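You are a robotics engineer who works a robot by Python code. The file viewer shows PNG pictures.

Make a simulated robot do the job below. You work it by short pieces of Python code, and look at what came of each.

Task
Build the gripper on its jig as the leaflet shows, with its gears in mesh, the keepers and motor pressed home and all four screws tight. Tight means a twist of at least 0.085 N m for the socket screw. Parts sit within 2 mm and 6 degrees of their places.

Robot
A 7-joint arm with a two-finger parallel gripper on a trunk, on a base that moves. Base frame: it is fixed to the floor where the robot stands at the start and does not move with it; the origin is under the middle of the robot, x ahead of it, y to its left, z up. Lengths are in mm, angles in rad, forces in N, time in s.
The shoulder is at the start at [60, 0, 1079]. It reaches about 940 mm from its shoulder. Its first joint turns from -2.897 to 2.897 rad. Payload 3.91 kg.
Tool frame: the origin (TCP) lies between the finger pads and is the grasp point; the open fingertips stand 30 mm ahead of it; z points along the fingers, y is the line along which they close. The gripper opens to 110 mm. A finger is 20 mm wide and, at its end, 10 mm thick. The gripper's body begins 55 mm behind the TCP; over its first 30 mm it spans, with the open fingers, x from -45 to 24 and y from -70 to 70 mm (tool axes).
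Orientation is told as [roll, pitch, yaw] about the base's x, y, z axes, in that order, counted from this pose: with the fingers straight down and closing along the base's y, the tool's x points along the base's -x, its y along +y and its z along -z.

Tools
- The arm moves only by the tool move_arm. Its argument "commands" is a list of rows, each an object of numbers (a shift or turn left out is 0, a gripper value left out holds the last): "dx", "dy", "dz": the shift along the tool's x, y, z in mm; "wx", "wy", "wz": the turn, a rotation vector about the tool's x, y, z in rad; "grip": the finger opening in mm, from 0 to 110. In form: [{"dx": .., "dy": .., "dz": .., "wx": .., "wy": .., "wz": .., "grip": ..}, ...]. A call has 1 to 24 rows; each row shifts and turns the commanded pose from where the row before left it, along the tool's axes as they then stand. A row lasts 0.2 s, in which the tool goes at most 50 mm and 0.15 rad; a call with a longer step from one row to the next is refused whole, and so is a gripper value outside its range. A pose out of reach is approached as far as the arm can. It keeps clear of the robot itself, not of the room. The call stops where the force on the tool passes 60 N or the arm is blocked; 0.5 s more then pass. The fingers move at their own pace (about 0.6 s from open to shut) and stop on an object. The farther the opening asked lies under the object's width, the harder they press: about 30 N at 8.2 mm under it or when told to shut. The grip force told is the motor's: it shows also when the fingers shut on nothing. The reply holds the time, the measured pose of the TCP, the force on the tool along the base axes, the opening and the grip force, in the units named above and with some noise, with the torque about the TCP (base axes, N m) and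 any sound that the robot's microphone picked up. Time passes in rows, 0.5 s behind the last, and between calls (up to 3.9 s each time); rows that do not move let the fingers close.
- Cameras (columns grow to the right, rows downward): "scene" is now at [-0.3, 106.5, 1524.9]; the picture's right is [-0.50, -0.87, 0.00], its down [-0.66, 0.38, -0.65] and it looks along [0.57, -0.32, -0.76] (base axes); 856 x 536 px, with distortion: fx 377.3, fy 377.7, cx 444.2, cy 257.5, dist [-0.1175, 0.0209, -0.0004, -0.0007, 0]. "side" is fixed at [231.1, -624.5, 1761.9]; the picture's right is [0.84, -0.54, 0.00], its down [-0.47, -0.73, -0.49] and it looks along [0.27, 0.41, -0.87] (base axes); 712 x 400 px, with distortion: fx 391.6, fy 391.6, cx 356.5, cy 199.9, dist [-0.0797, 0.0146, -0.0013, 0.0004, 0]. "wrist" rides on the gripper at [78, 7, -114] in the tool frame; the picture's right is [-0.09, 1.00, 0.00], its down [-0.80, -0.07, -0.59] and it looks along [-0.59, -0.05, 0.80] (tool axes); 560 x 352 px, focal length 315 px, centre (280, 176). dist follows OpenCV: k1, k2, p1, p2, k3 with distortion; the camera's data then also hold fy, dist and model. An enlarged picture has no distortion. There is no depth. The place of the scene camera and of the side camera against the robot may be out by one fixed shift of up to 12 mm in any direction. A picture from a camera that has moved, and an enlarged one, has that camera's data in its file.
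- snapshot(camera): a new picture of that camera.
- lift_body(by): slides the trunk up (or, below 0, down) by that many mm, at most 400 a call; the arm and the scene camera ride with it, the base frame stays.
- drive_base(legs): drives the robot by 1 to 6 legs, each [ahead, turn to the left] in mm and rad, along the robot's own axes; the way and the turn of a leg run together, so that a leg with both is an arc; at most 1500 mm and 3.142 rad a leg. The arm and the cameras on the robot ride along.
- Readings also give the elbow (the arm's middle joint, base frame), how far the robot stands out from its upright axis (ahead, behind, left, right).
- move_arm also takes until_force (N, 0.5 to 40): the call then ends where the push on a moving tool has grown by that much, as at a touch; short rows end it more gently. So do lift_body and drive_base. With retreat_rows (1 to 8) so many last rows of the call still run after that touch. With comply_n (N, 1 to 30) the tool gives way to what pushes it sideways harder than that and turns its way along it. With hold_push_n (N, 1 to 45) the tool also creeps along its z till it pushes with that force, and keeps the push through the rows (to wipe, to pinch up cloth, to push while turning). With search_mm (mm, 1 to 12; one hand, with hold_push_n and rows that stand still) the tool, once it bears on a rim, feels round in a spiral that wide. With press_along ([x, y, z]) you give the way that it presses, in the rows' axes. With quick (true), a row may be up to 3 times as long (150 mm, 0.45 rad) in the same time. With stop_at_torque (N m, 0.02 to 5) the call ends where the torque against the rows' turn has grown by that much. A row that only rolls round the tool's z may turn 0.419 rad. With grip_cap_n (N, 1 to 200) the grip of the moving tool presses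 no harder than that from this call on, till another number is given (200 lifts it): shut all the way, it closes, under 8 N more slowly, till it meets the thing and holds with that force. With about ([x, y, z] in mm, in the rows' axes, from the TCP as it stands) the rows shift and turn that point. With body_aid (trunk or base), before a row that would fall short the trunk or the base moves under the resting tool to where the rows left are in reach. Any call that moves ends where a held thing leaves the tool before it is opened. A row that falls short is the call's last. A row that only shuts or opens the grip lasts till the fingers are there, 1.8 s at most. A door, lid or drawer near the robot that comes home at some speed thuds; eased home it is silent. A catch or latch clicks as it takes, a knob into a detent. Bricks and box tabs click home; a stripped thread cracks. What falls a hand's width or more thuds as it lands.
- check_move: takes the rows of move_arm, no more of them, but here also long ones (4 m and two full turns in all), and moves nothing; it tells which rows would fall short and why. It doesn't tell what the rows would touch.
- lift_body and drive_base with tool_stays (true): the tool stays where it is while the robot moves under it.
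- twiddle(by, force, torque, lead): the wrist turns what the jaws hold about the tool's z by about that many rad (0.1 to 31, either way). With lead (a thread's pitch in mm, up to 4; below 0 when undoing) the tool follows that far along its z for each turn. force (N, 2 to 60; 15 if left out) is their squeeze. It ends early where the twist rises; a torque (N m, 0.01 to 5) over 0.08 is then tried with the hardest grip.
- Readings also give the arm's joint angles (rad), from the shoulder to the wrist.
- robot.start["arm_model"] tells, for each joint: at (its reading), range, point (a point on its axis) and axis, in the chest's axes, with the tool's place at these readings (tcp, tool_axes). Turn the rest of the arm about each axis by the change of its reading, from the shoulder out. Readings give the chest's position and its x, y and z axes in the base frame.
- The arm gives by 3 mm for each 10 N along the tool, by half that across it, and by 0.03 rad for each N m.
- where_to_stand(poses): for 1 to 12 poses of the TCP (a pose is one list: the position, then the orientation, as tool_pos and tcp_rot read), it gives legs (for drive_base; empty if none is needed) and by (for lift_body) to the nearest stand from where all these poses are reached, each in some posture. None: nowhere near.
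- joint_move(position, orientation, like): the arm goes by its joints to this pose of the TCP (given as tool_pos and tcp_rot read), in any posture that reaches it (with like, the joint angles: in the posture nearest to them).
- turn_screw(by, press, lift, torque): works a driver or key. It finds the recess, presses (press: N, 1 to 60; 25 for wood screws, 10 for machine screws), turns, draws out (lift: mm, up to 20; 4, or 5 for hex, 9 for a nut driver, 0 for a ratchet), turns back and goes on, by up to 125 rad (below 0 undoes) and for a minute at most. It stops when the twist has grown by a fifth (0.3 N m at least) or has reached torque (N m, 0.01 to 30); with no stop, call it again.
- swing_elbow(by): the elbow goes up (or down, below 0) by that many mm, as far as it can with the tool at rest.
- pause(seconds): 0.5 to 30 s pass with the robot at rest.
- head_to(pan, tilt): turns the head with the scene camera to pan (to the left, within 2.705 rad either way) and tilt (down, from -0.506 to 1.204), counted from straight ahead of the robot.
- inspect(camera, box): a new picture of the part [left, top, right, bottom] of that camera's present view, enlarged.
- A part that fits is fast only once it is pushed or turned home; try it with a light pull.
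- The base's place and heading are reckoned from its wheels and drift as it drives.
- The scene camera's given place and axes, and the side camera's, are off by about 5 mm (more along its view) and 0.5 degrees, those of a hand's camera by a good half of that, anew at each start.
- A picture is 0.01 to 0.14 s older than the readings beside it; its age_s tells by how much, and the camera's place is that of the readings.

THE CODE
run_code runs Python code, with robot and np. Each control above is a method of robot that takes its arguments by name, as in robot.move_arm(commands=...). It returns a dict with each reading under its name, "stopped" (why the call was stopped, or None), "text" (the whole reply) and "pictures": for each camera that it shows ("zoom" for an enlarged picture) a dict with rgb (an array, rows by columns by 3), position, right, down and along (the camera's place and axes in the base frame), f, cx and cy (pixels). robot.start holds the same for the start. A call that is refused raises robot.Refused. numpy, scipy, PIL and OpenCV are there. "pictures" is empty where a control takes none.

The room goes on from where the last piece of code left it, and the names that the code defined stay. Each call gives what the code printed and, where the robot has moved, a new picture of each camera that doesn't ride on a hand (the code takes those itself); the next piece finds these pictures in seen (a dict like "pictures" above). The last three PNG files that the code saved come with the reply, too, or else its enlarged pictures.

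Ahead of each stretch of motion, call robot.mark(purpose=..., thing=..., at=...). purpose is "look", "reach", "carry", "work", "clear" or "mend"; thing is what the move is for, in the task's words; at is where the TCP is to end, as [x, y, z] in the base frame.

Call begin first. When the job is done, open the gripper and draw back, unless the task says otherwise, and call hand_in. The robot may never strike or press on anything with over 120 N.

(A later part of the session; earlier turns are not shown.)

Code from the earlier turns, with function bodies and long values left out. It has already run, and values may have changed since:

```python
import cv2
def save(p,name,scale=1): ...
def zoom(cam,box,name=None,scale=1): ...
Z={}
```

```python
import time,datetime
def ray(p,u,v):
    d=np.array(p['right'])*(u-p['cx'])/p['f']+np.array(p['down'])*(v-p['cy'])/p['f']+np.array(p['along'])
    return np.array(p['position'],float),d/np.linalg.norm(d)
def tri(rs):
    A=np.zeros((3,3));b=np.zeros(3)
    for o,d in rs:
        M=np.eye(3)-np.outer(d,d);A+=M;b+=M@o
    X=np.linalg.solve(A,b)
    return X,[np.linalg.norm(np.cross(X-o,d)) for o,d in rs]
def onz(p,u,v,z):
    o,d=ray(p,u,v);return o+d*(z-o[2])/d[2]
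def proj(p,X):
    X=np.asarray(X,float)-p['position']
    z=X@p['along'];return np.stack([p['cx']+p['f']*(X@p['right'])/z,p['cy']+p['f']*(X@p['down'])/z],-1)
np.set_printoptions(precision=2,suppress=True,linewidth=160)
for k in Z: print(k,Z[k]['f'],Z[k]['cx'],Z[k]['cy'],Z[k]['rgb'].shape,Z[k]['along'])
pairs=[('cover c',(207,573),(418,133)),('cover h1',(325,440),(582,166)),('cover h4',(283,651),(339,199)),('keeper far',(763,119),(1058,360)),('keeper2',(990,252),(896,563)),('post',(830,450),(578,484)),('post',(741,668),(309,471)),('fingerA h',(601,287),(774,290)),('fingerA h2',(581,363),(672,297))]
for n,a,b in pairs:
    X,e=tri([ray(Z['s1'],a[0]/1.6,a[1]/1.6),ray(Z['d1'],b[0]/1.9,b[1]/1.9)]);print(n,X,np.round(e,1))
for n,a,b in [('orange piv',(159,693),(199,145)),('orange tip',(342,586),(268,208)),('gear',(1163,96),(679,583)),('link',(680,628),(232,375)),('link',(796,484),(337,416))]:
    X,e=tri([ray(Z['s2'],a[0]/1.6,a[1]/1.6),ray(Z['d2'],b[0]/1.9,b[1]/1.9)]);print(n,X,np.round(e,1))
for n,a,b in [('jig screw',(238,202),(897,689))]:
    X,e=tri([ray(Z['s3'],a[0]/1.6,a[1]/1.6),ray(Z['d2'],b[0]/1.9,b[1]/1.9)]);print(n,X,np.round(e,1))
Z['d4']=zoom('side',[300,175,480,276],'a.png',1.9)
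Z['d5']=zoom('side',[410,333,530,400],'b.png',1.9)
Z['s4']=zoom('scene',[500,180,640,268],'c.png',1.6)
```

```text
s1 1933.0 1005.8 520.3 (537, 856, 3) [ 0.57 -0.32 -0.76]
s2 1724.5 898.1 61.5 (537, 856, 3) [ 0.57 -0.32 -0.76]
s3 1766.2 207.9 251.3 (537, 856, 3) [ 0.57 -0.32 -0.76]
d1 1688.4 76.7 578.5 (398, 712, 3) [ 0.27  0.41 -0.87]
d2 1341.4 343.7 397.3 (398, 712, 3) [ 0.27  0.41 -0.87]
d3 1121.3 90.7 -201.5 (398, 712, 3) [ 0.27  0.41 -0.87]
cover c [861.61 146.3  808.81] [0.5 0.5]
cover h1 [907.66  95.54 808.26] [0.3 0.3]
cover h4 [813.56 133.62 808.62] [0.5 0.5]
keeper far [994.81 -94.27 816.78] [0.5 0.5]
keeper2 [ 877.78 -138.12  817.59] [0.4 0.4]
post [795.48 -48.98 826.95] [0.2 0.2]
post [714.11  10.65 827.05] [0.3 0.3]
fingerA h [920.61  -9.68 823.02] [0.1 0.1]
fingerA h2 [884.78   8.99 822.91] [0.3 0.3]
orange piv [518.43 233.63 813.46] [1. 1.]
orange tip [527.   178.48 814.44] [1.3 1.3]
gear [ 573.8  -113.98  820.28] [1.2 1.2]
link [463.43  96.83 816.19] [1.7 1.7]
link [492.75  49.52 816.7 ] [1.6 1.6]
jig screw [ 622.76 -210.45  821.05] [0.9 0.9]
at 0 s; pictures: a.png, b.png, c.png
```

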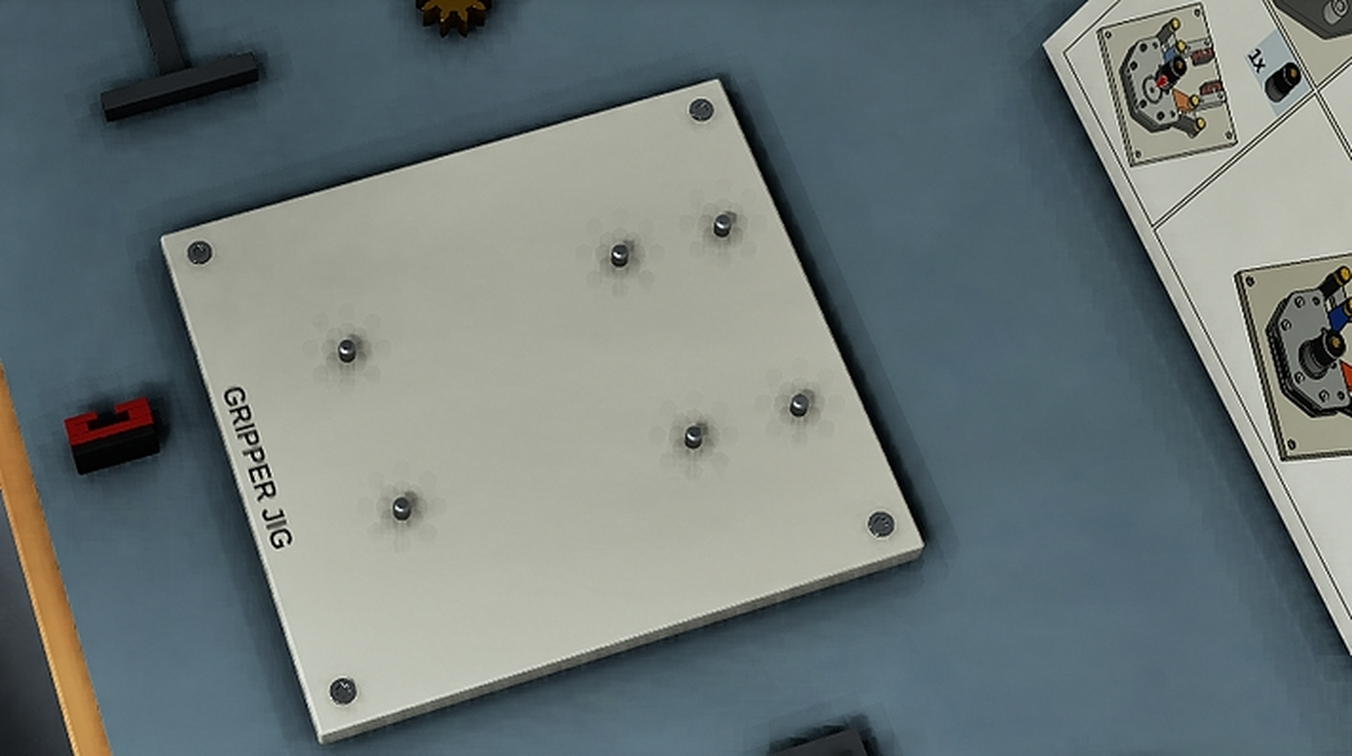

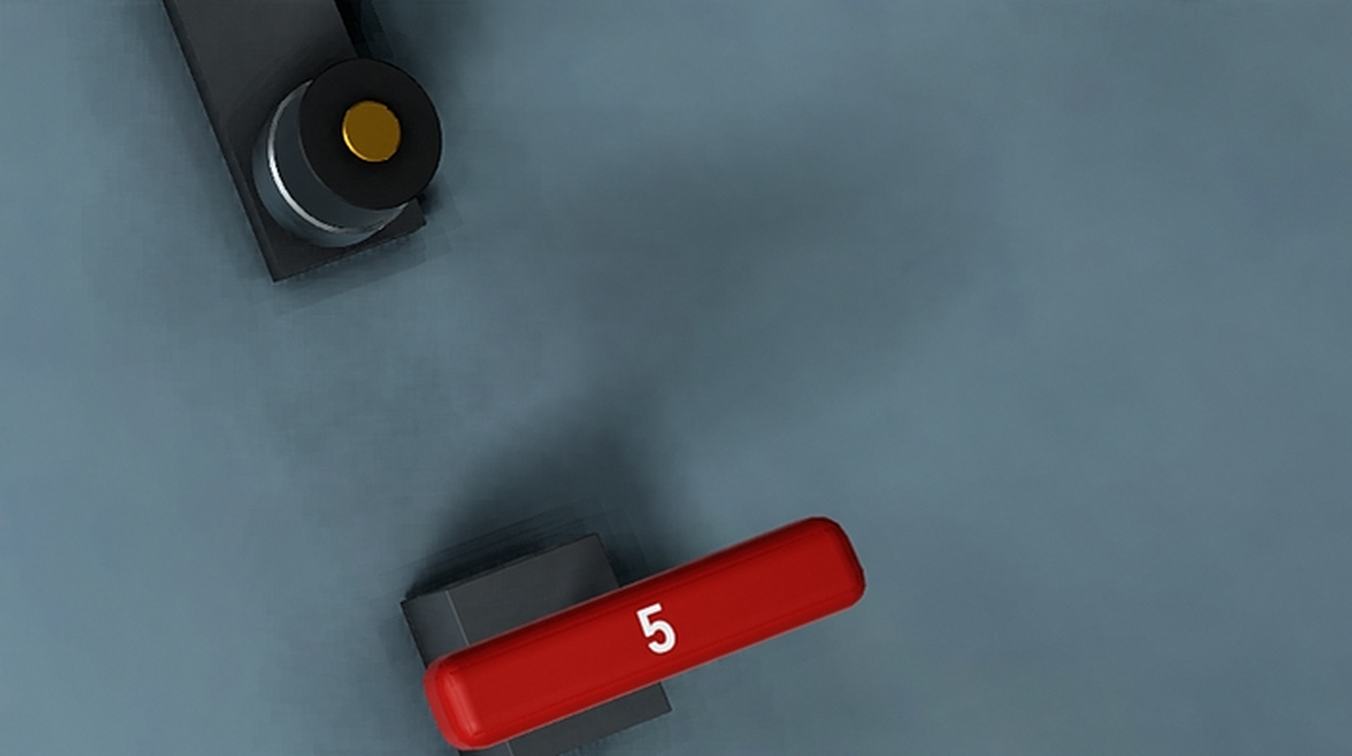

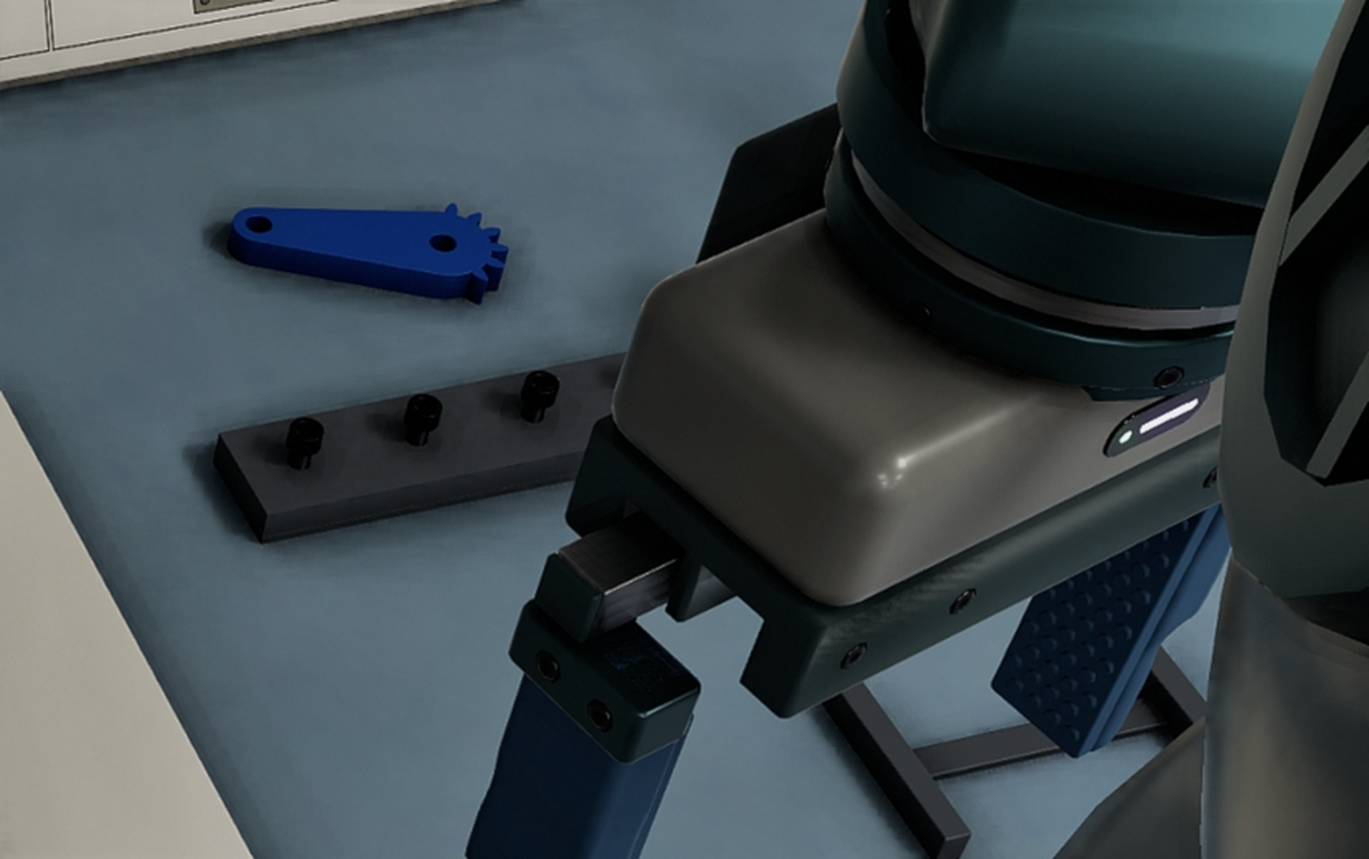

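```python
Z['s5']=zoom('scene',[200,280,620,536],'a.png',1.6)
Z['d6']=zoom('side',[0,130,400,400],'b.png',1.9)
for n,k,uv,s in [('edge','s2',(410,858),1.6),('edge','s2',(1368,628),1.6),('edge','s3',(620,858),1.6),('edge','s3',(1368,680),1.6),('key','d5',(657,628),1.9),('motor','d5',(371,131),1.9),('corner','d2',(20,68),1.9),('corner_in','d2',(49,84),1.9),('back','s1',(30,176),1.6),('back','s1',(1150,0),1.6)]:
    print(n,onz(Z[k],uv[0]/s,uv[1]/s,806),onz(Z[k],uv[0]/s,uv[1]/s,900))
```

```text
edge [436.22 185.81 806.  ] [379.14 175.44 900.  ]
edge [367.62 -80.18 806.  ] [319.51 -55.77 900.  ]
edge [ 340.59 -185.67  806.  ] [ 296.02 -147.47  900.  ]
edge [ 279.13 -421.89  806.  ] [ 242.59 -352.8   900.  ]
key [ 468.01 -721.94  806.  ] [ 444.71 -712.36  900.  ]
motor [ 480.35 -611.19  806.  ] [ 455.84 -612.5   900.  ]
corner [469.61 336.48 806.  ] [446.16 241.98 900.  ]
corner_in [477.11 318.64 806.  ] [452.92 225.9  900.  ]
back [1111.89  153.23  806.  ] [966.47 147.12 900.  ]
back [1007.39 -258.08  806.  ] [ 875.63 -210.41  900.  ]
at 0 s; pictures: a.png, b.png
```

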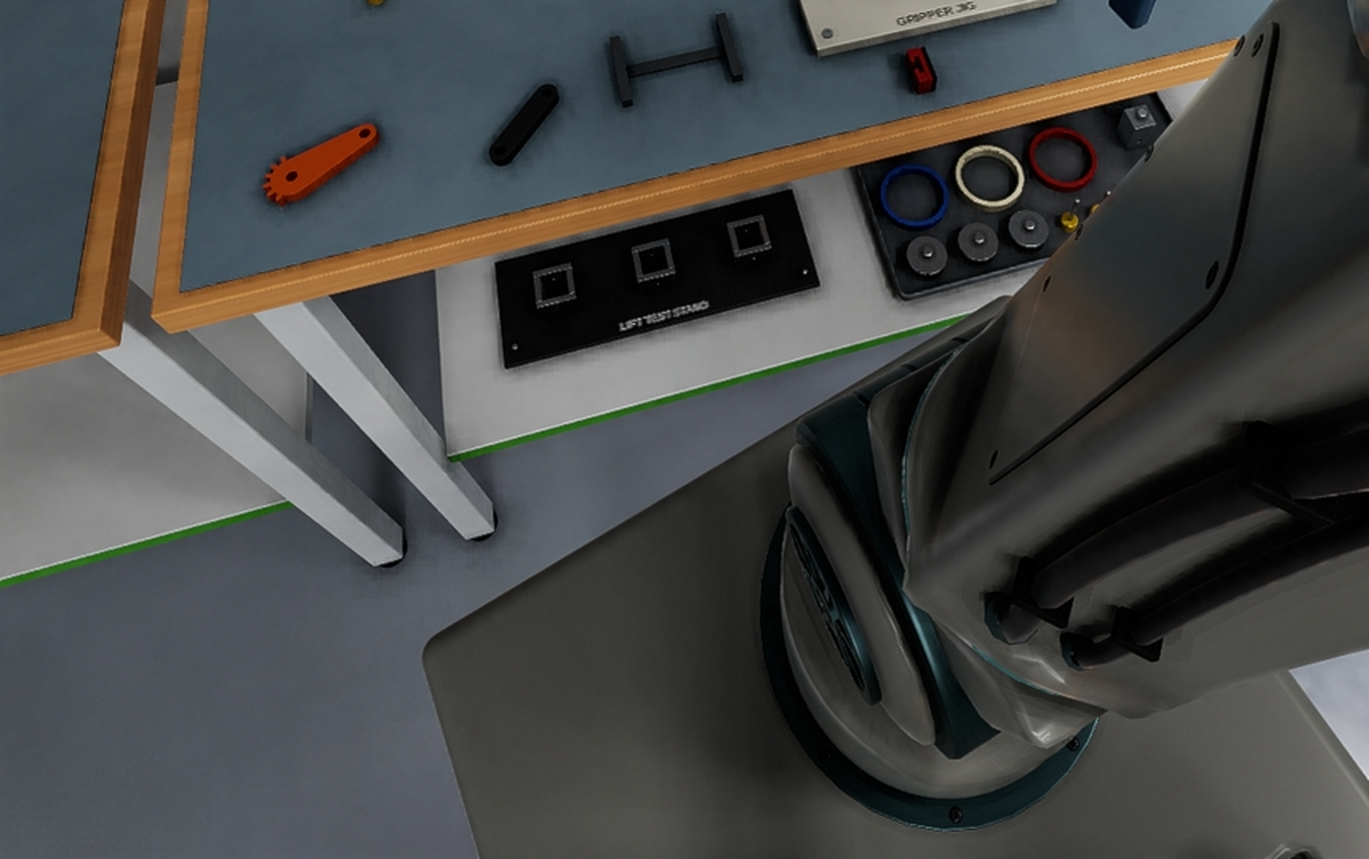

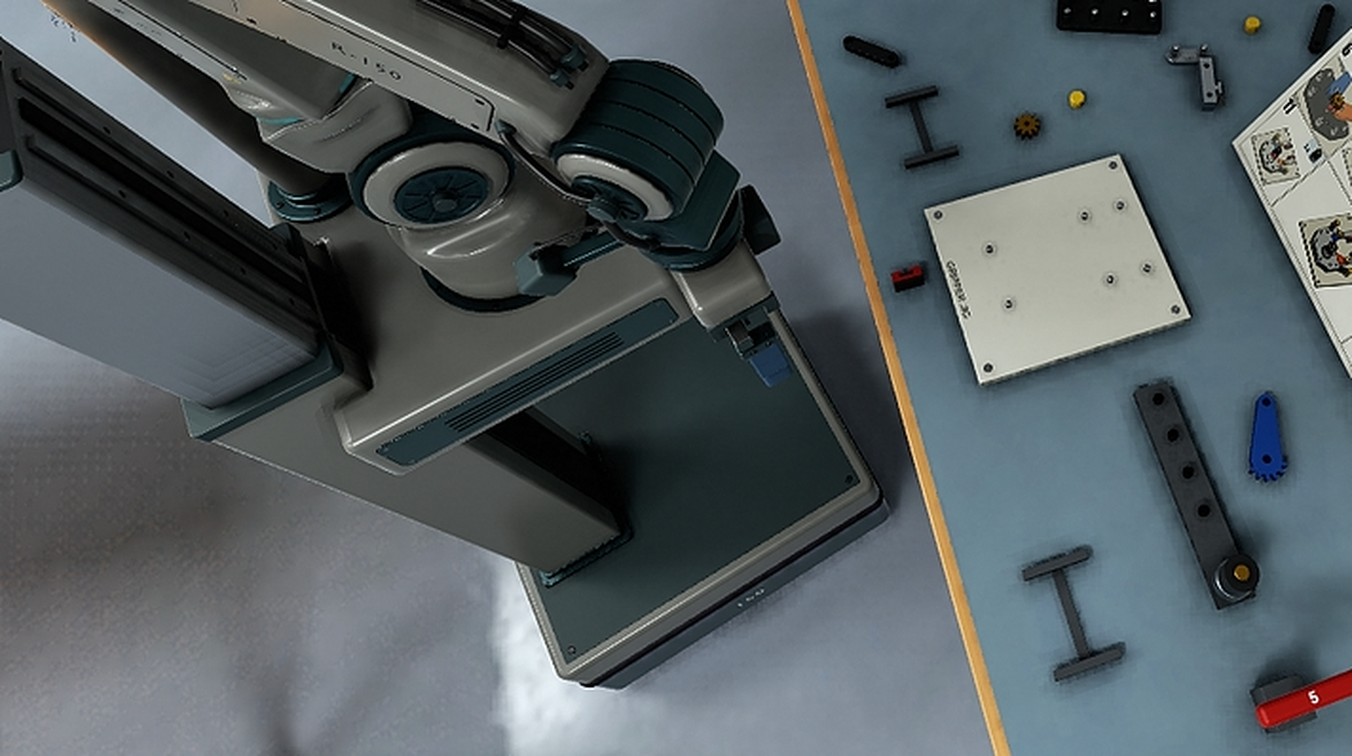

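```python
Z['w0']=zoom('wrist',[280,0,560,176],'a.png',2)
Z['w1']=zoom('wrist',[0,0,280,176],'b.png',2)
Z['w2']=zoom('wrist',[220,110,390,217],'c.png',2)
for k in ['w0','w1','w2']: print({a:b for a,b in Z[k].items() if a!='rgb'},Z[k]['rgb'].shape)
```

```text
{'position': array([ 135.1, -262.4, 1215. ]), 'right': array([ 0.09,  1.  , -0.  ]), 'down': array([ 0.8 , -0.07,  0.59]), 'along': array([ 0.59, -0.05, -0.8 ]), 'f': 630.1, 'cx': 0.0, 'cy': 352.0, 'age_s': 0.094} (352, 560, 3)
{'position': array([ 135.1, -262.4, 1215. ]), 'right': array([ 0.09,  1.  , -0.  ]), 'down': array([ 0.8 , -0.07,  0.59]), 'along': array([ 0.59, -0.05, -0.8 ]), 'f': 630.1, 'cx': 560.0, 'cy': 352.0, 'age_s': 0.094} (352, 560, 3)
{'position': array([ 135.1, -262.4, 1215. ]), 'right': array([ 0.09,  1.  , -0.  ]), 'down': array([ 0.8 , -0.07,  0.59]), 'along': array([ 0.59, -0.05, -0.8 ]), 'f': 1036.3, 'cx': 197.8, 'cy': 217.1, 'age_s': 0.094} (352, 560, 3)
at 0 s; pictures: a.png, b.png, c.png
```

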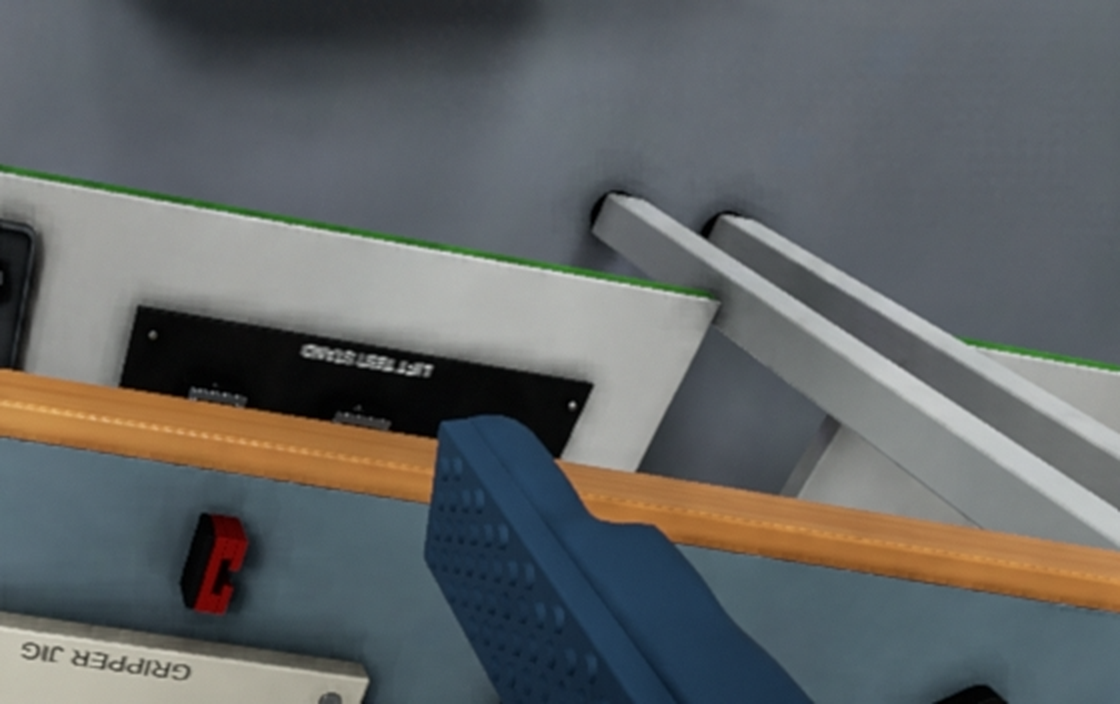

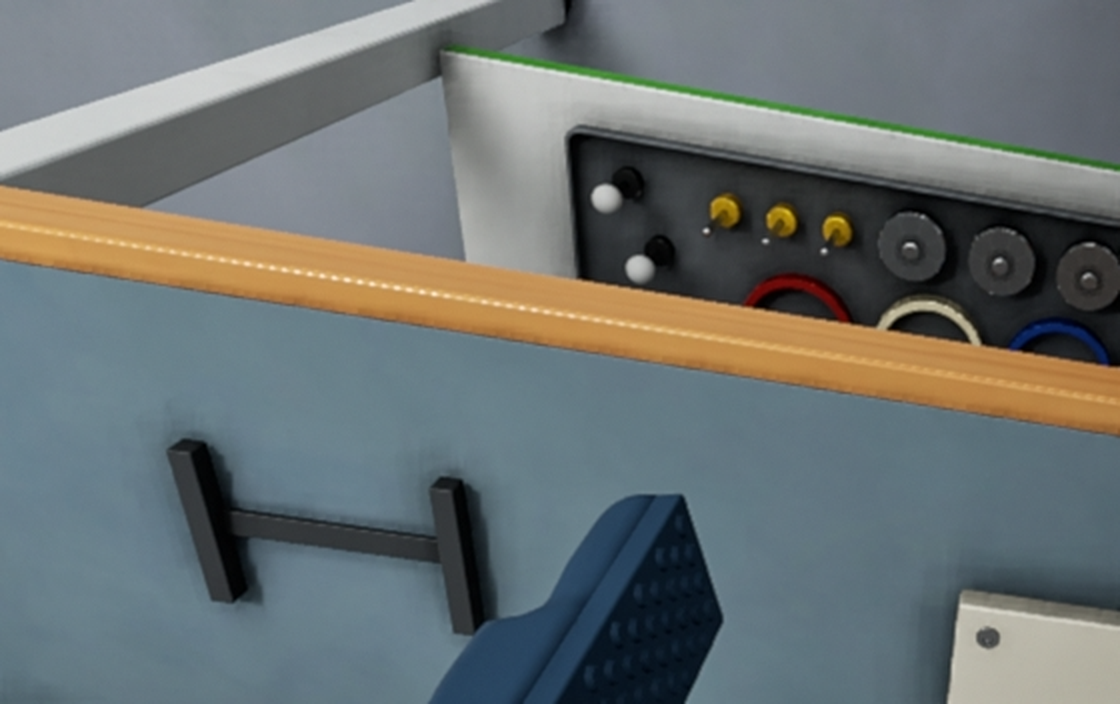

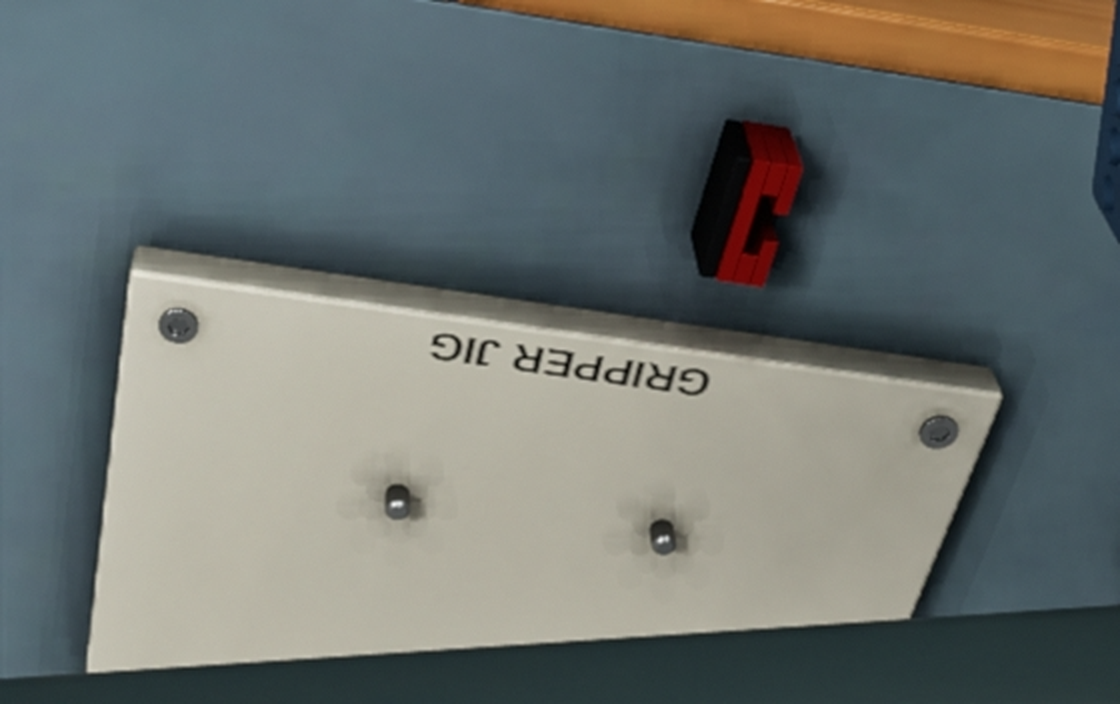

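```python
th=np.arctan2(157,608)
def uv(X): return np.array([np.cos(th)*X[0]-np.sin(th)*X[1],np.sin(th)*X[0]+np.cos(th)*X[1],X[2]])
def xy(U): return np.array([np.cos(th)*U[0]+np.sin(th)*U[1],-np.sin(th)*U[0]+np.cos(th)*U[1],U[2]])
X,e=tri([ray(Z['s5'],448/1.6,456/1.6),ray(Z['w0'],719/2,301/2)]);print('shelf',X,uv(X),e)
print('shelf right',uv(onz(Z['w1'],441/2,50/2,X[2])))
X,e=tri([ray(Z['s5'],515/1.6,346/1.6),ray(Z['w0'],572/2,405/2)]);print('plate screw',X,uv(X),e)
X,e=tri([ray(Z['s5'],470/1.6,539/1.6),ray(Z['w0'],609/2,194/2)]);print('leg',X,uv(X),e)
for a,b,c in [((396,645),(199,252),(938,431)),((939,523),(342,690),(178,325))]:
    rs=[ray(Z['s3'],a[0]/1.6,a[1]/1.6),ray(Z['d4'],b[0]/1.9,b[1]/1.9),ray(Z['w2'],c[0]/2,c[1]/2)]
    print(tri(rs[:2]),tri(rs), onz(Z['w2'],c[0]/2,c[1]/2,822))
for z in (150,200,250,300): print(z,onz(Z['d6'],885/1.9,495/1.9,z),onz(Z['d6'],560/1.9,680/1.9,z))
for z in (850,880,919): print(z,onz(Z['d6'],345/1.9,440/1.9,z),onz(Z['d6'],400/1.9,474/1.9,z),onz(Z['d6'],690/1.9,318/1.9,z),onz(Z['s5'],425/1.6,645/1.6,z))
P=[[995,-94,840,0,0,0],[861,146,840,0,0,0],[520,220,840,0,0,0],[445,-712,900,0,0,0],[490,-300,950,0,0,0]]
for ps in (P,P[:3],P[1:],P[:1]):
    try: print(robot.where_to_stand(poses=ps)['text'])
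    except Exception as ex: print(ex)
```

```text
shelf [508.35 266.93 236.2 ] [425.47 385.55 236.2 ] [np.float64(4.322769266946709), np.float64(4.322769266946569)]
shelf right [ 427.29 -662.49  236.2 ]
plate screw [577.35 159.84 256.05] [519.05 299.12 256.05] [np.float64(3.648847230886009), np.float64(3.648847230886034)]
leg [ 524.15  316.72 -107.57] [ 428.32  437.71 -107.57] [np.float64(1.2030847855083362), np.float64(1.2030847855083537)]
(array([ 431.4 , -160.86,  822.5 ]), [np.float64(1.693283833366651), np.float64(1.6932838333668057)]) (array([ 431.55, -160.92,  823.4 ]), [np.float64(2.188553685104866), np.float64(1.262034099816908), np.float64(0.9694518297974783)]) [ 433.83 -160.38  822.  ]
(array([ 385.67, -332.3 ,  825.3 ]), [np.float64(1.9080926364505808), np.float64(1.9080926364505035)]) (array([ 385.77, -332.67,  825.84]), [np.float64(2.0964819682390208), np.float64(1.832870159047182), np.float64(0.8366187335103304)]) [ 388.85 -334.09  822.  ]
150 [ 253.84 -209.5   150.  ] [-266.42 -184.33  150.  ]
200 [ 253.13 -222.37  200.  ] [-250.99 -197.98  200.  ]
250 [ 252.43 -235.24  250.  ] [-235.56 -211.64  250.  ]
300 [ 251.72 -248.12  300.  ] [-220.12 -225.29  300.  ]
850 [-144.35  -80.57  850.  ] [-111.29 -138.38  850.  ] [ 167.72 -140.65  850.  ] [179.78 229.79 850.  ]
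880 [-132.    -98.46  880.  ] [-100.02 -154.38  880.  ] [ 169.81 -156.57  880.  ] [171.78 224.31 880.  ]
919 [-115.94 -121.73  919.  ] [ -85.38 -175.17  919.  ] [ 172.52 -177.26  919.  ] [161.37 217.19 919.  ]
legs: None
by: None
legs: None
by: None
legs: None
by: None
legs: None
by: None
at 0 s; pictures: scene, side
```

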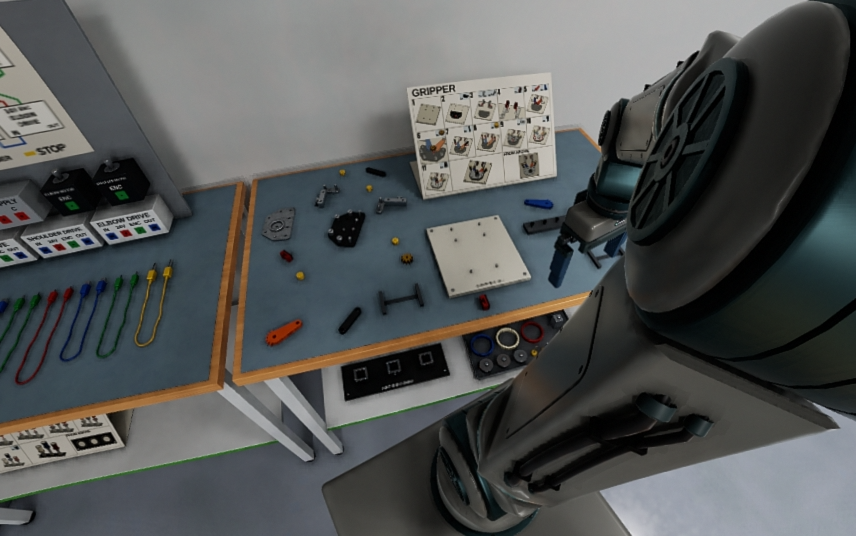

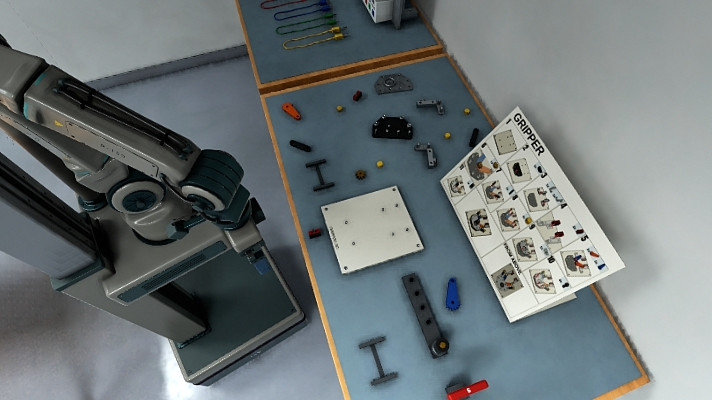

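```python
def wts(ps):
    r=robot.where_to_stand(poses=ps); return r['legs'],r['by']
for x in (800,830,860,890,920,950):
    print(x,wts([[x,-94,840,0,0,0]]))
for pit in (-0.2,-0.3,-0.4,-0.5,-0.6):
    print(pit,wts([[995,-94,840,0,pit,-0.25]]))
print(wts([[861,146,840,0,0,0]]))
print(wts([[861,146,840,0,0,0],[520,220,840,0,0,0],[490,-300,950,0,0,0]]))
print(wts([[445,-712,950,0,0,0]]))
```

```text
800 ([[150.0, 0.0], [0.0, -0.262]], 0.0)
830 ([[150.0, 0.0], [0.0, -0.262]], 0.0)
860 ([[150.0, 0.0], [0.0, -0.262]], 0.0)
890 ([[150.0, 0.0], [0.0, -0.262]], 0.0)
920 (None, None)
950 (None, None)
-0.2 (None, None)
-0.3 (None, None)
-0.4 (None, None)
-0.5 ([[150.0, 0.0], [0.0, -0.262]], 0.0)
-0.6 ([[150.0, 0.0], [0.0, -0.262]], 0.0)
([[0.0, 1.03], [437.3, 0.0], [0.0, -1.292]], 0.0)
([[0.0, 0.464], [167.7, 0.0], [0.0, -0.726]], 0.0)
([[0.0, -1.571], [300.0, 0.0], [0.0, 1.571]], 0.0)
at 0 s; pictures: scene, side
```

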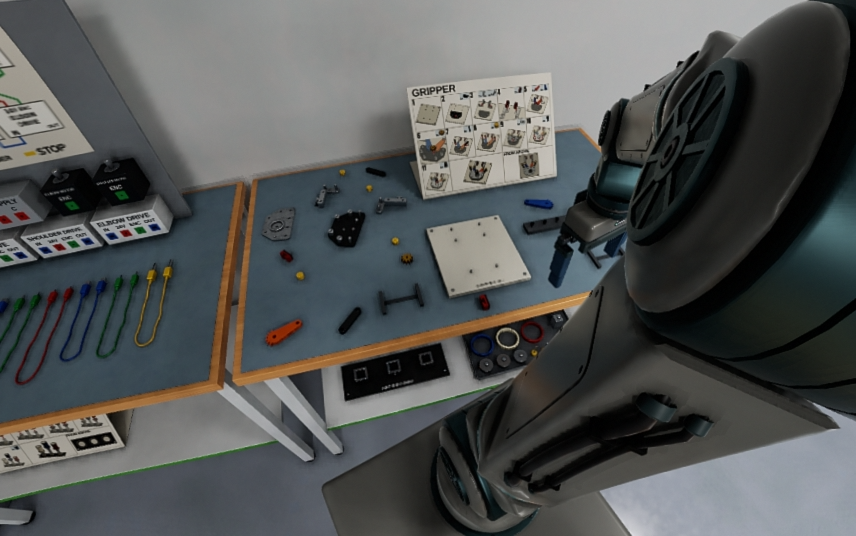

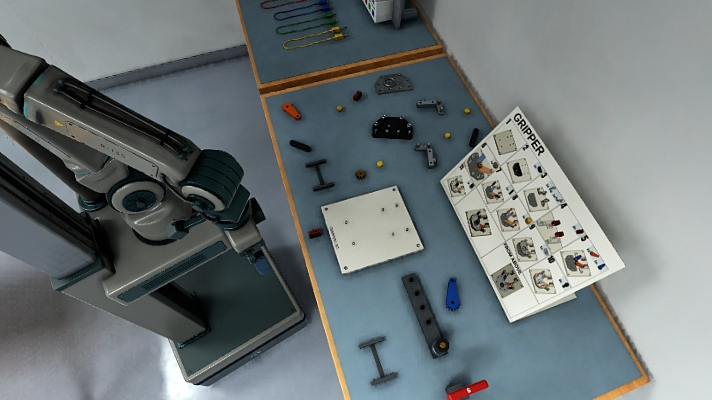

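```python
import pickle
from scipy.spatial.transform import Rotation as Rot
from scipy.optimize import least_squares
from scipy import ndimage as ndi
CAMS={'scene':dict(W=856,H=536,fx=377.3,fy=377.7,cx=444.2,cy=257.5,dist=[-0.1175,0.0209,-0.0004,-0.0007,0]),
      'side':dict(W=712,H=400,fx=391.6,fy=391.6,cx=356.5,cy=199.9,dist=[-0.0797,0.0146,-0.0013,0.0004,0]),
      'wrist':dict(W=560,H=352,fx=315.,fy=315.,cx=280.,cy=176.,dist=[0,0,0,0,0])}
def rawproj(cam,p,X):
    c=CAMS[cam];X=np.asarray(X,float)-p['position'];z=X@p['along'];x=X@p['right']/z;y=X@p['down']/z
    k1,k2,p1,p2,_=c['dist'];r2=x*x+y*y;k=1+k1*r2+k2*r2*r2
    return np.array([c['cx']+c['fx']*(x*k+2*p1*x*y+p2*(r2+2*x*x)),c['cy']+c['fy']*(y*k+p1*(r2+2*y*y)+2*p2*x*y)])
def zoomat(cam,X,mag=6,n=1,ref=None):
    c=CAMS[cam]
    if ref is None: ref=robot.snapshot(camera=cam)['pictures'][cam]
    u,v=rawproj(cam,ref,X);w=c['W']/mag;h=c['H']/mag
    l=np.clip(u-w/2,0,c['W']-w);t=np.clip(v-h/2,0,c['H']-h)
    box=[int(round(l)),int(round(t)),int(round(l+w)),int(round(t+h))]
    ps=[zoom(cam,box) for i in range(n)]
    p=dict(ps[0]);p['cam']=cam
    if n>1: p['rgb']=np.round(np.mean([q['rgb'] for q in ps],0)).astype(np.uint8)
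    p['all']=[{k:v for k,v in q.items() if k!='rgb'} for q in ps]
    return p
spots={'cover':(860,135,810),'base':(745,-25,820),'jawA':(915,-10,815),'jawB':(765,-150,815),'linkF':(935,-170,815),'keepF':(995,-94,815),'padL':(735,150,815),'orange':(520,210,815),'linkN':(480,75,815),'gear':(590,-110,815),'jigN':(400,-240,820),'jigF':(590,-290,820),'blue':(585,-510,815),'rack':(510,-470,820),'motor':(470,-610,840),'key':(445,-712,880)}
S0={};D0={}
refs=robot.snapshot(camera='scene')['pictures']['scene'];refd=robot.snapshot(camera='side')['pictures']['side']
t0=time.time()
for k,X in spots.items():
    S0[k]=zoomat('scene',X,6,2,refs);D0[k]=zoomat('side',X,6,2,refd)
print(time.time()-t0)
print(S0['cover']['all']);print(repr(S0['cover']['along'][0]))
a=zoom('scene',[255,160,397,249]);b=zoom('scene',[255,160,397,249]);print(np.std(a['rgb'].astype(float)-b['rgb']))
W0=[robot.snapshot(camera='wrist') for i in range(6)]
for w in W0: print([k for k in w if k!='pictures'],w['pictures']['wrist']['position'],w['pictures']['wrist']['along']*1000)
print(W0[0]['text'])
Z['s6']=zoom('scene',[380,120,480,215],'a.png',1.3)
```

```text
60.014562368392944
[{'position': array([  -0.3,  106.5, 1524.9]), 'right': array([-0.5 , -0.87,  0.  ]), 'down': array([-0.66,  0.38, -0.65]), 'along': array([ 0.57, -0.32, -0.76]), 'f': 2103.9, 'cx': 1373.3, 'cy': 458.5, 'age_s': 0.085}, {'position': array([  -0.3,  106.5, 1524.9]), 'right': array([-0.5 , -0.87,  0.  ]), 'down': array([-0.66,  0.38, -0.65]), 'along': array([ 0.57, -0.32, -0.76]), 'f': 2103.9, 'cx': 1373.3, 'cy': 458.5, 'age_s': 0.085}]
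np.float64(0.5661)
1.0822870663248412
['stopped', 'text', 'taken'] [ 135.1 -262.4 1215. ] [ 591.2  -51.6 -804.9]
['stopped', 'text', 'taken'] [ 135.1 -262.4 1215. ] [ 591.2  -51.6 -804.9]
['stopped', 'text', 'taken'] [ 135.1 -262.4 1215. ] [ 591.2  -51.6 -804.9]
['stopped', 'text', 'taken'] [ 135.1 -262.4 1215. ] [ 591.2  -51.6 -804.9]
['stopped', 'text', 'taken'] [ 135.1 -262.4 1215. ] [ 591.2  -51.6 -804.9]
['stopped', 'text', 'taken'] [ 135.1 -262.4 1215. ] [ 591.2  -51.6 -804.9]
taken
at 0 s; pictures: a.png
```

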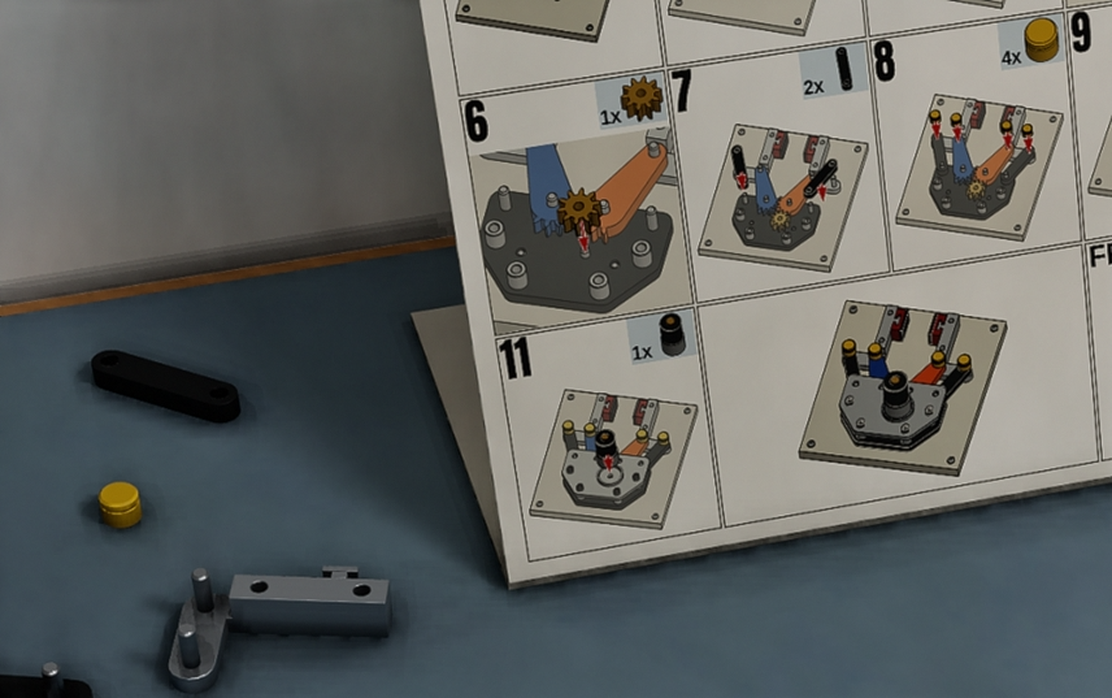

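```python
obs={ # name: [(img,u,v)]  in shown pixels
'cov_c':[('s1',207,573),('d1',418,133)],'cov_p1':[('s1',325,440),('d1',582,166)],'cov_p2':[('s1',312,505),('d1',503,177)],'cov_p3':[('s1',297,578),('d1',418,188)],'cov_p4':[('s1',283,651),('d1',339,199)],
'cov_s1':[('s1',239,447),('d1',564,116)],'cov_s2':[('s1',135,499),('d1',494,72)],'cov_s3':[('s1',105,620),('d1',361,90)],'cov_s4':[('s1',191,659),('d1',324,149)],
'kF':[('s1',763,119),('d1',1058,360)],'k2':[('s1',990,252),('d1',896,563)],'k3':[('s1',1208,689),('d2',805,516)],'k4':[('s2',364,224),('d2',541,154)],
'post1':[('s1',830,450),('d1',578,484)],'post2':[('s1',721,490),('d1',519,418)],'post3':[('s1',668,611),('d1',370,411)],'post4':[('s1',741,668),('d1',309,471)],
'bh1':[('s1',803,515),('d1',526,490)],
'jA1':[('s1',601,287),('d1',774,290)],'jA2':[('s1',581,363),('d1',672,297)],'jB1':[('s1',1150,356),('d2',1132,437)],'jB2':[('s1',1267,360),('d2',1140,511)],
'o1':[('s2',159,693),('d2',199,145)],'o2':[('s2',342,586),('d2',268,208)],'gear':[('s2',1163,96),('d2',679,583)],
'lN1':[('s2',680,628),('d2',232,375)],'lN2':[('s2',796,484),('d2',337,416)],'lF1':[('s1',978,97),('d1',1135,521)],'lF2':[('s1',1105,134),('d1',1099,630)],
'b1':[('s4',443,243),('d3',700,180)],'b2':[('s4',259,224),('d3',698,60)],
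'jig1':[('s3',396,645),('d4',199,252),('w2',938,431)],'jig2':[('s3',939,523),('d4',342,690),('w2',178,325)],'jig3':[('s3',718,107),('d4',880,523)],'jig4':[('s3',238,201),('d4',701,109)],
'jp1':[('s3',535,500),('d4',346,348)],'jp2':[('s3',727,458),('d4',402,507)],'jp3':[('s3',420,266),('d4',620,252)],'jp4':[('s3',387,184),('d4',723,222)],'jp5':[('s3',634,223),('d4',694,434)],'jp6':[('s3',597,144),('d4',800,402)],
'scr1':[('s4',306,428),('d3',472,53)],'scr2':[('s4',425,404),('d3',503,129)],'scr3':[('s4',541,381),('d3',536,208)],
}
groups={'cov':[k for k in obs if k.startswith('cov')],'k':['kF','k2','k3','k4'],'post':['post1','post2','post3','post4'],'j':['jA1','jA2','jB1','jB2'],'cr':['o1','o2','b1','b2'],'l':['lN1','lN2','lF1','lF2'],'jig':['jig1','jig2','jig3','jig4'],'jp':['jp%d'%i for i in range(1,7)],'scr':['scr1','scr2','scr3']}
SC={'s':1.6,'d':1.9,'w':2}
def corr(p,c):
    R=Rot.from_rotvec(c[3:6]).as_matrix();q=dict(p);q['position']=np.array(p['position'])+c[:3]
    for k in('right','down','along'):q[k]=R@np.array(p[k])
    return q
names=list(obs);X0=np.array([tri([ray(Z[i],u/SC[i[0]],v/SC[i[0]]) for i,u,v in obs[n]])[0] for n in names])
def res(x):
    C={'s':x[0:6],'d':x[6:12],'w':x[12:18]};X=x[18:].reshape(-1,3);r=[]
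    ZZ={i:corr(Z[i],C[i[0]]) for i in Z}
    for n,P in zip(names,X):
        for i,u,v in obs[n]: r+=list((proj(ZZ[i],P)-np.array([u,v])/SC[i[0]])/0.5)
    for g in groups.values():
        zz=np.array([X[names.index(n),2] for n in g]);r+=list((zz-zz.mean())/0.1)
    r+=list(C['s'][:3]/8)+list(C['d'][:3]/8)+list((C['s']-C['d'])[:3]/6)+list(C['s'][3:]/0.006)+list(C['d'][3:]/0.006)+list(C['w'][:3]/2)+list(C['w'][3:]/0.003)
    return np.array(r)
sol=least_squares(res,np.r_[np.zeros(18),X0.ravel()],loss='soft_l1',x_scale=np.r_[[1,1,1,1e-3,1e-3,1e-3]*3,np.ones(X0.size)])
C0={'s':sol.x[:6],'d':sol.x[6:12],'w':sol.x[12:18]};P0=dict(zip(names,sol.x[18:].reshape(-1,3)))
print(sol.cost,{k:np.r_[v[:3],v[3:]*1000] for k,v in C0.items()})
th=np.arctan2(*((P0['jig1']-P0['jig2']+P0['jig4']-P0['jig3'])[:2]));print('th',th)
for n in names: print(n,P0[n],uv(P0[n]))
ZC={i:corr(Z[i],C0[i[0]]) for i in Z}
```

```text
15.340192815728013 {'s': array([ 1.25, -2.31, -4.64, -0.94, -5.17, -2.04]), 'd': array([-1.46, -1.53,  3.32,  0.18,  0.09,  4.42]), 'w': array([ 0.01,  0.23,  0.06,  0.24, -0.06,  0.12])}
th 0.25358388503518625
cov_c [851.21 140.76 820.86] [788.67 349.81 820.86]
cov_p1 [896.56  90.74 820.84] [845.13 312.76 820.84]
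cov_p2 [866.38 102.88 820.85] [812.86 316.94 820.85]
cov_p3 [834.11 116.08 820.86] [778.31 321.63 820.86]
cov_p4 [803.59 128.29 820.84] [745.7  325.78 820.84]
cov_s1 [907.19 116.88 820.86] [848.85 340.73 820.86]
cov_s2 [898.19 152.98 820.86] [831.09 373.42 820.86]
cov_s3 [845.74 173.99 820.84] [775.04 380.6  820.84]
cov_s4 [814.29 154.36 820.85] [749.52 353.71 820.85]
kF [984.96 -96.47 827.49] [977.67 153.71 827.49]
k2 [ 869.83 -139.66  827.48] [877.05  83.03 827.48]
k3 [ 636.24 -115.78  827.5 ] [644.93  47.54 827.5 ]
k4 [648.5  130.06 827.5 ] [595.13 288.6  827.5 ]
post1 [787.99 -51.35 836.78] [775.67 147.98 836.78]
post2 [787.75 -13.89 836.77] [766.05 184.18 836.77]
post3 [742.55  19.07 836.79] [714.02 204.74 836.79]
post4 [707.2    7.62 836.79] [682.67 184.79 836.79]
bh1 [777.34 -35.38 823.86] [761.35 160.77 823.86]
jA1 [911.06 -12.76 833.87] [885.12 216.21 833.87]
jA2 [875.38   5.66 833.86] [845.96 225.09 833.86]
jB1 [ 782.09 -162.84  833.88] [797.93  38.57 833.88]
jB2 [ 760.35 -196.46  833.87] [785.32   0.58 833.87]
o1 [511.54 226.43 826.18] [438.37 347.52 826.18]
o2 [520.41 172.49 826.18] [460.49 297.53 826.18]
gear [ 569.42 -115.47  828.  ] [580.18  31.07 828.  ]
lN1 [458.42  92.48 826.3 ] [420.55 204.53 826.3 ]
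lN2 [487.75  45.97 826.29] [460.62 166.86 826.29]
lF1 [ 958.9  -171.43  826.29] [971.24  74.61 826.29]
lF2 [ 913.88 -203.27  826.3 ] [935.65  32.5  826.3 ]
b1 [ 555.86 -546.    826.18] [ 675.06 -389.08  826.18]
b2 [ 590.18 -503.46  826.19] [ 697.61 -339.3   826.19]
jig1 [ 428.59 -161.83  829.06] [455.49 -49.13 829.06]
jig2 [ 384.38 -332.49  829.08] [ 455.5  -225.43  829.08]
jig3 [ 574.13 -381.5   829.08] [ 651.48 -225.26  829.08]
jig4 [ 618.34 -210.99  829.06] [651.5  -49.12 829.06]
jp1 [ 452.07 -226.08  833.75] [ 494.33 -105.43  833.75]
jp2 [ 436.23 -288.15  833.73] [ 494.57 -169.49  833.73]
jp3 [ 556.52 -246.91  833.76] [600.67 -99.4  833.76]
jp4 [ 595.47 -257.05  833.78] [640.92 -99.44 833.78]
jp5 [ 537.47 -320.51  833.76] [ 600.69 -175.42  833.76]
jp6 [ 576.11 -330.76  833.77] [ 640.66 -175.65  833.77]
scr1 [ 502.34 -448.19  840.4 ] [ 598.72 -307.83  840.4 ]
scr2 [ 493.3  -483.26  840.41] [ 598.77 -344.05  840.41]
scr3 [ 484.43 -518.06  840.38] [ 598.9  -379.96  840.38]
at 0 s; pictures: none, as the robot has not moved
```

```python
ZC['s6']=corr(Z['s6'],C0['s'])
zt=816
print('leaf front left',uv(onz(ZC['s6'],510/1.3,589/1.3,zt)),'back left',uv(onz(ZC['s6'],411/1.3,313/1.3,zt)))
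def rawray(cam,p,u,v):
    c=CAMS[cam];K=np.array([[c['fx'],0,c['cx']],[0,c['fy'],c['cy']],[0,0,1]])
    x,y=cv2.undistortPoints(np.array([[[u,v]]],float),K,np.array(c['dist'],float))[0,0]
    d=p['right']*x+p['down']*y+p['along'];return p['position'],d/np.linalg.norm(d)
rs_=corr(refs,C0['s']);rd_=corr(refd,C0['d'])
for n,a,b in [('top left',(406,87),(518,106)),('top right',(551,72),(625,266)),('bot left',(423,199),(440,181)),('bot right',(556,178),(511,322))]:
    X,e=tri([rawray('scene',rs_,*a),rawray('side',rd_,*b)]);print(n,uv(X),np.round(e,1))
print('edge',uv(onz(ZC['d2'],20/1.9,68/1.9,zt)),uv(onz(ZC['d2'],49/1.9,84/1.9,zt)),uv(onz(ZC['s1'],30/1.6,176/1.6,zt)))
X,e=tri([ray(ZC['s5'],448/1.6,456/1.6),ray(ZC['w0'],719/2,301/2)]);print('shelf',uv(X),e)
for z in (220,260,300,340): print(z,uv(onz(ZC['s5'],448/1.6,456/1.6,z)),uv(onz(ZC['s5'],960/1.6,323/1.6,z)),uv(onz(ZC['w0'],719/2,301/2,z)),uv(onz(ZC['w1'],441/2,50/2,z)))
for z in (10,25):print('leg',uv(onz(ZC['s5'],470/1.6,539/1.6,z)),uv(onz(ZC['s5'],493/1.6,531/1.6,z)),uv(onz(ZC['w0'],609/2,194/2,z)),uv(onz(ZC['w0'],592/2,231/2,z)),uv(onz(ZC['w1'],565/2,26/2,z)))
for z in (900,930,960):print('key',uv(onz(ZC['d5'],657/1.9,628/1.9,z)),uv(onz(ZC['d5'],371/1.9,131/1.9,z-40)))
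# arm model
AM=robot.start['arm_model']
def fk(q):
    T=np.eye(4)
    for a,q0,p,ax in zip(q,AM['at'],AM['point'],AM['axis']):
        R=Rot.from_rotvec(np.array(ax)/np.linalg.norm(ax)*(a-q0)).as_matrix();M=np.eye(4);M[:3,:3]=R;M[:3,3]=np.array(p)-R@p;T=T@M
    E=np.eye(4);E[:3,:3]=np.array(AM['tool_axes']).T;E[:3,3]=AM['tcp'];return T@E
pts=np.array(AM['point']);print(np.linalg.norm(pts[3]-pts[1]),np.linalg.norm(pts[5]-pts[3]))
for q4 in (0.035,0.1,0.2,0.3,0.5,2.565):
    q=np.array(AM['at']);q[3]=q4;T=fk(q);print(q4,np.linalg.norm(T[:3,3]-205*T[:3,2]-pts[1]))
```

```text
leaf front left [790.74 -59.21 816.  ] back left [984.49 -59.7  816.  ]
top left [ 940.12  -59.14 1082.15] [1.1 1.1]
top right [ 935.58 -478.16 1083.76] [0.1 0.1]
bot left [789.91 -58.41 820.23] [0.1 0.1]
bot right [ 792.34 -478.79  813.13] [2.7 2.7]
edge [364.74 435.01 816.  ] [376.46 419.77 816.  ] [1030.7   419.43  816.  ]
shelf [424.76 378.78 251.2 ] [np.float64(1.0062713497878975), np.float64(1.0062713497879945)]
220 [434.77 385.25 220.  ] [ 425.3  -215.63  220.  ] [433.17 398.66 220.  ] [ 431.69 -668.9   220.  ]
260 [420.62 376.51 260.  ] [ 411.44 -205.89  260.  ] [423.66 373.8  260.  ] [ 422.23 -650.85  260.  ]
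300 [406.47 367.77 300.  ] [ 397.58 -196.15  300.  ] [414.14 348.93 300.  ] [ 412.78 -632.8   300.  ]
340 [392.32 359.03 340.  ] [ 383.72 -186.4   340.  ] [404.63 324.07 340.  ] [ 403.33 -614.75  340.  ]
leg [403.77 410.87  10.  ] [405.29 382.76  10.  ] [408.33 380.74  10.  ] [441.87 379.94  10.  ] [ 444.7  -656.91   10.  ]
leg [399.51 407.79  25.  ] [401.01 379.97  25.  ] [405.69 373.27  25.  ] [438.82 372.48  25.  ] [ 441.61 -651.47   25.  ]
key [ 609.06 -578.83  900.  ] [ 604.23 -475.85  860.  ]
key [ 601.09 -577.78  930.  ] [ 596.78 -478.26  890.  ]
key [ 593.13 -576.72  960.  ] [ 589.32 -480.66  920.  ]
381.8038763553875 352.0160933821066
0.035 731.1204961287888
0.1 732.7767653239141
0.2 733.8157958524489
0.3 733.0236932961664
0.5 725.958642541695
2.565 281.4715000156781
at 0 s; pictures: none, as the robot has not moved
```

```python
def endpose(legs):
    x=y=h=0
    for a,t in legs:
        if abs(t)<1e-9: x+=a*np.cos(h);y+=a*np.sin(h)
        else: x+=a/t*(np.sin(h+t)-np.sin(h));y-=a/t*(np.cos(h+t)-np.cos(h))
        h+=t
    return x,y,h
for U in [(870,50),(890,50),(905,50),(890,-30),(905,-30),(890,260),(905,260),(920,200),(890,400),(905,400),(905,-520),(890,-600)]:
    X=xy([U[0],U[1],860]);l,b=wts([[*X,0,0,0]])
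    if l is None: print(U,None)
    else:
        e=endpose(l);print(U,np.round(e,2),uv([e[0],e[1],0]),b)
```

```text
(870, 50) [150.     0.    -0.26] [145.2   37.63   0.  ] 0.0
(890, 50) [150.     0.    -0.26] [145.2   37.63   0.  ] 0.0
(905, 50) None
(890, -30) [150.     0.    -0.26] [145.2   37.63   0.  ] 0.0
(905, -30) None
(890, 260) None
(905, 260) None
(920, 200) None
(890, 400) None
(905, 400) None
(905, -520) [  299.09 -1125.23     0.  ] [  571.82 -1014.21     0.  ] 0.0
(890, -600) [  224.33 -1125.15     0.  ] [  499.43 -1032.89     0.  ] 0.0
at 0 s; pictures: scene, side
```

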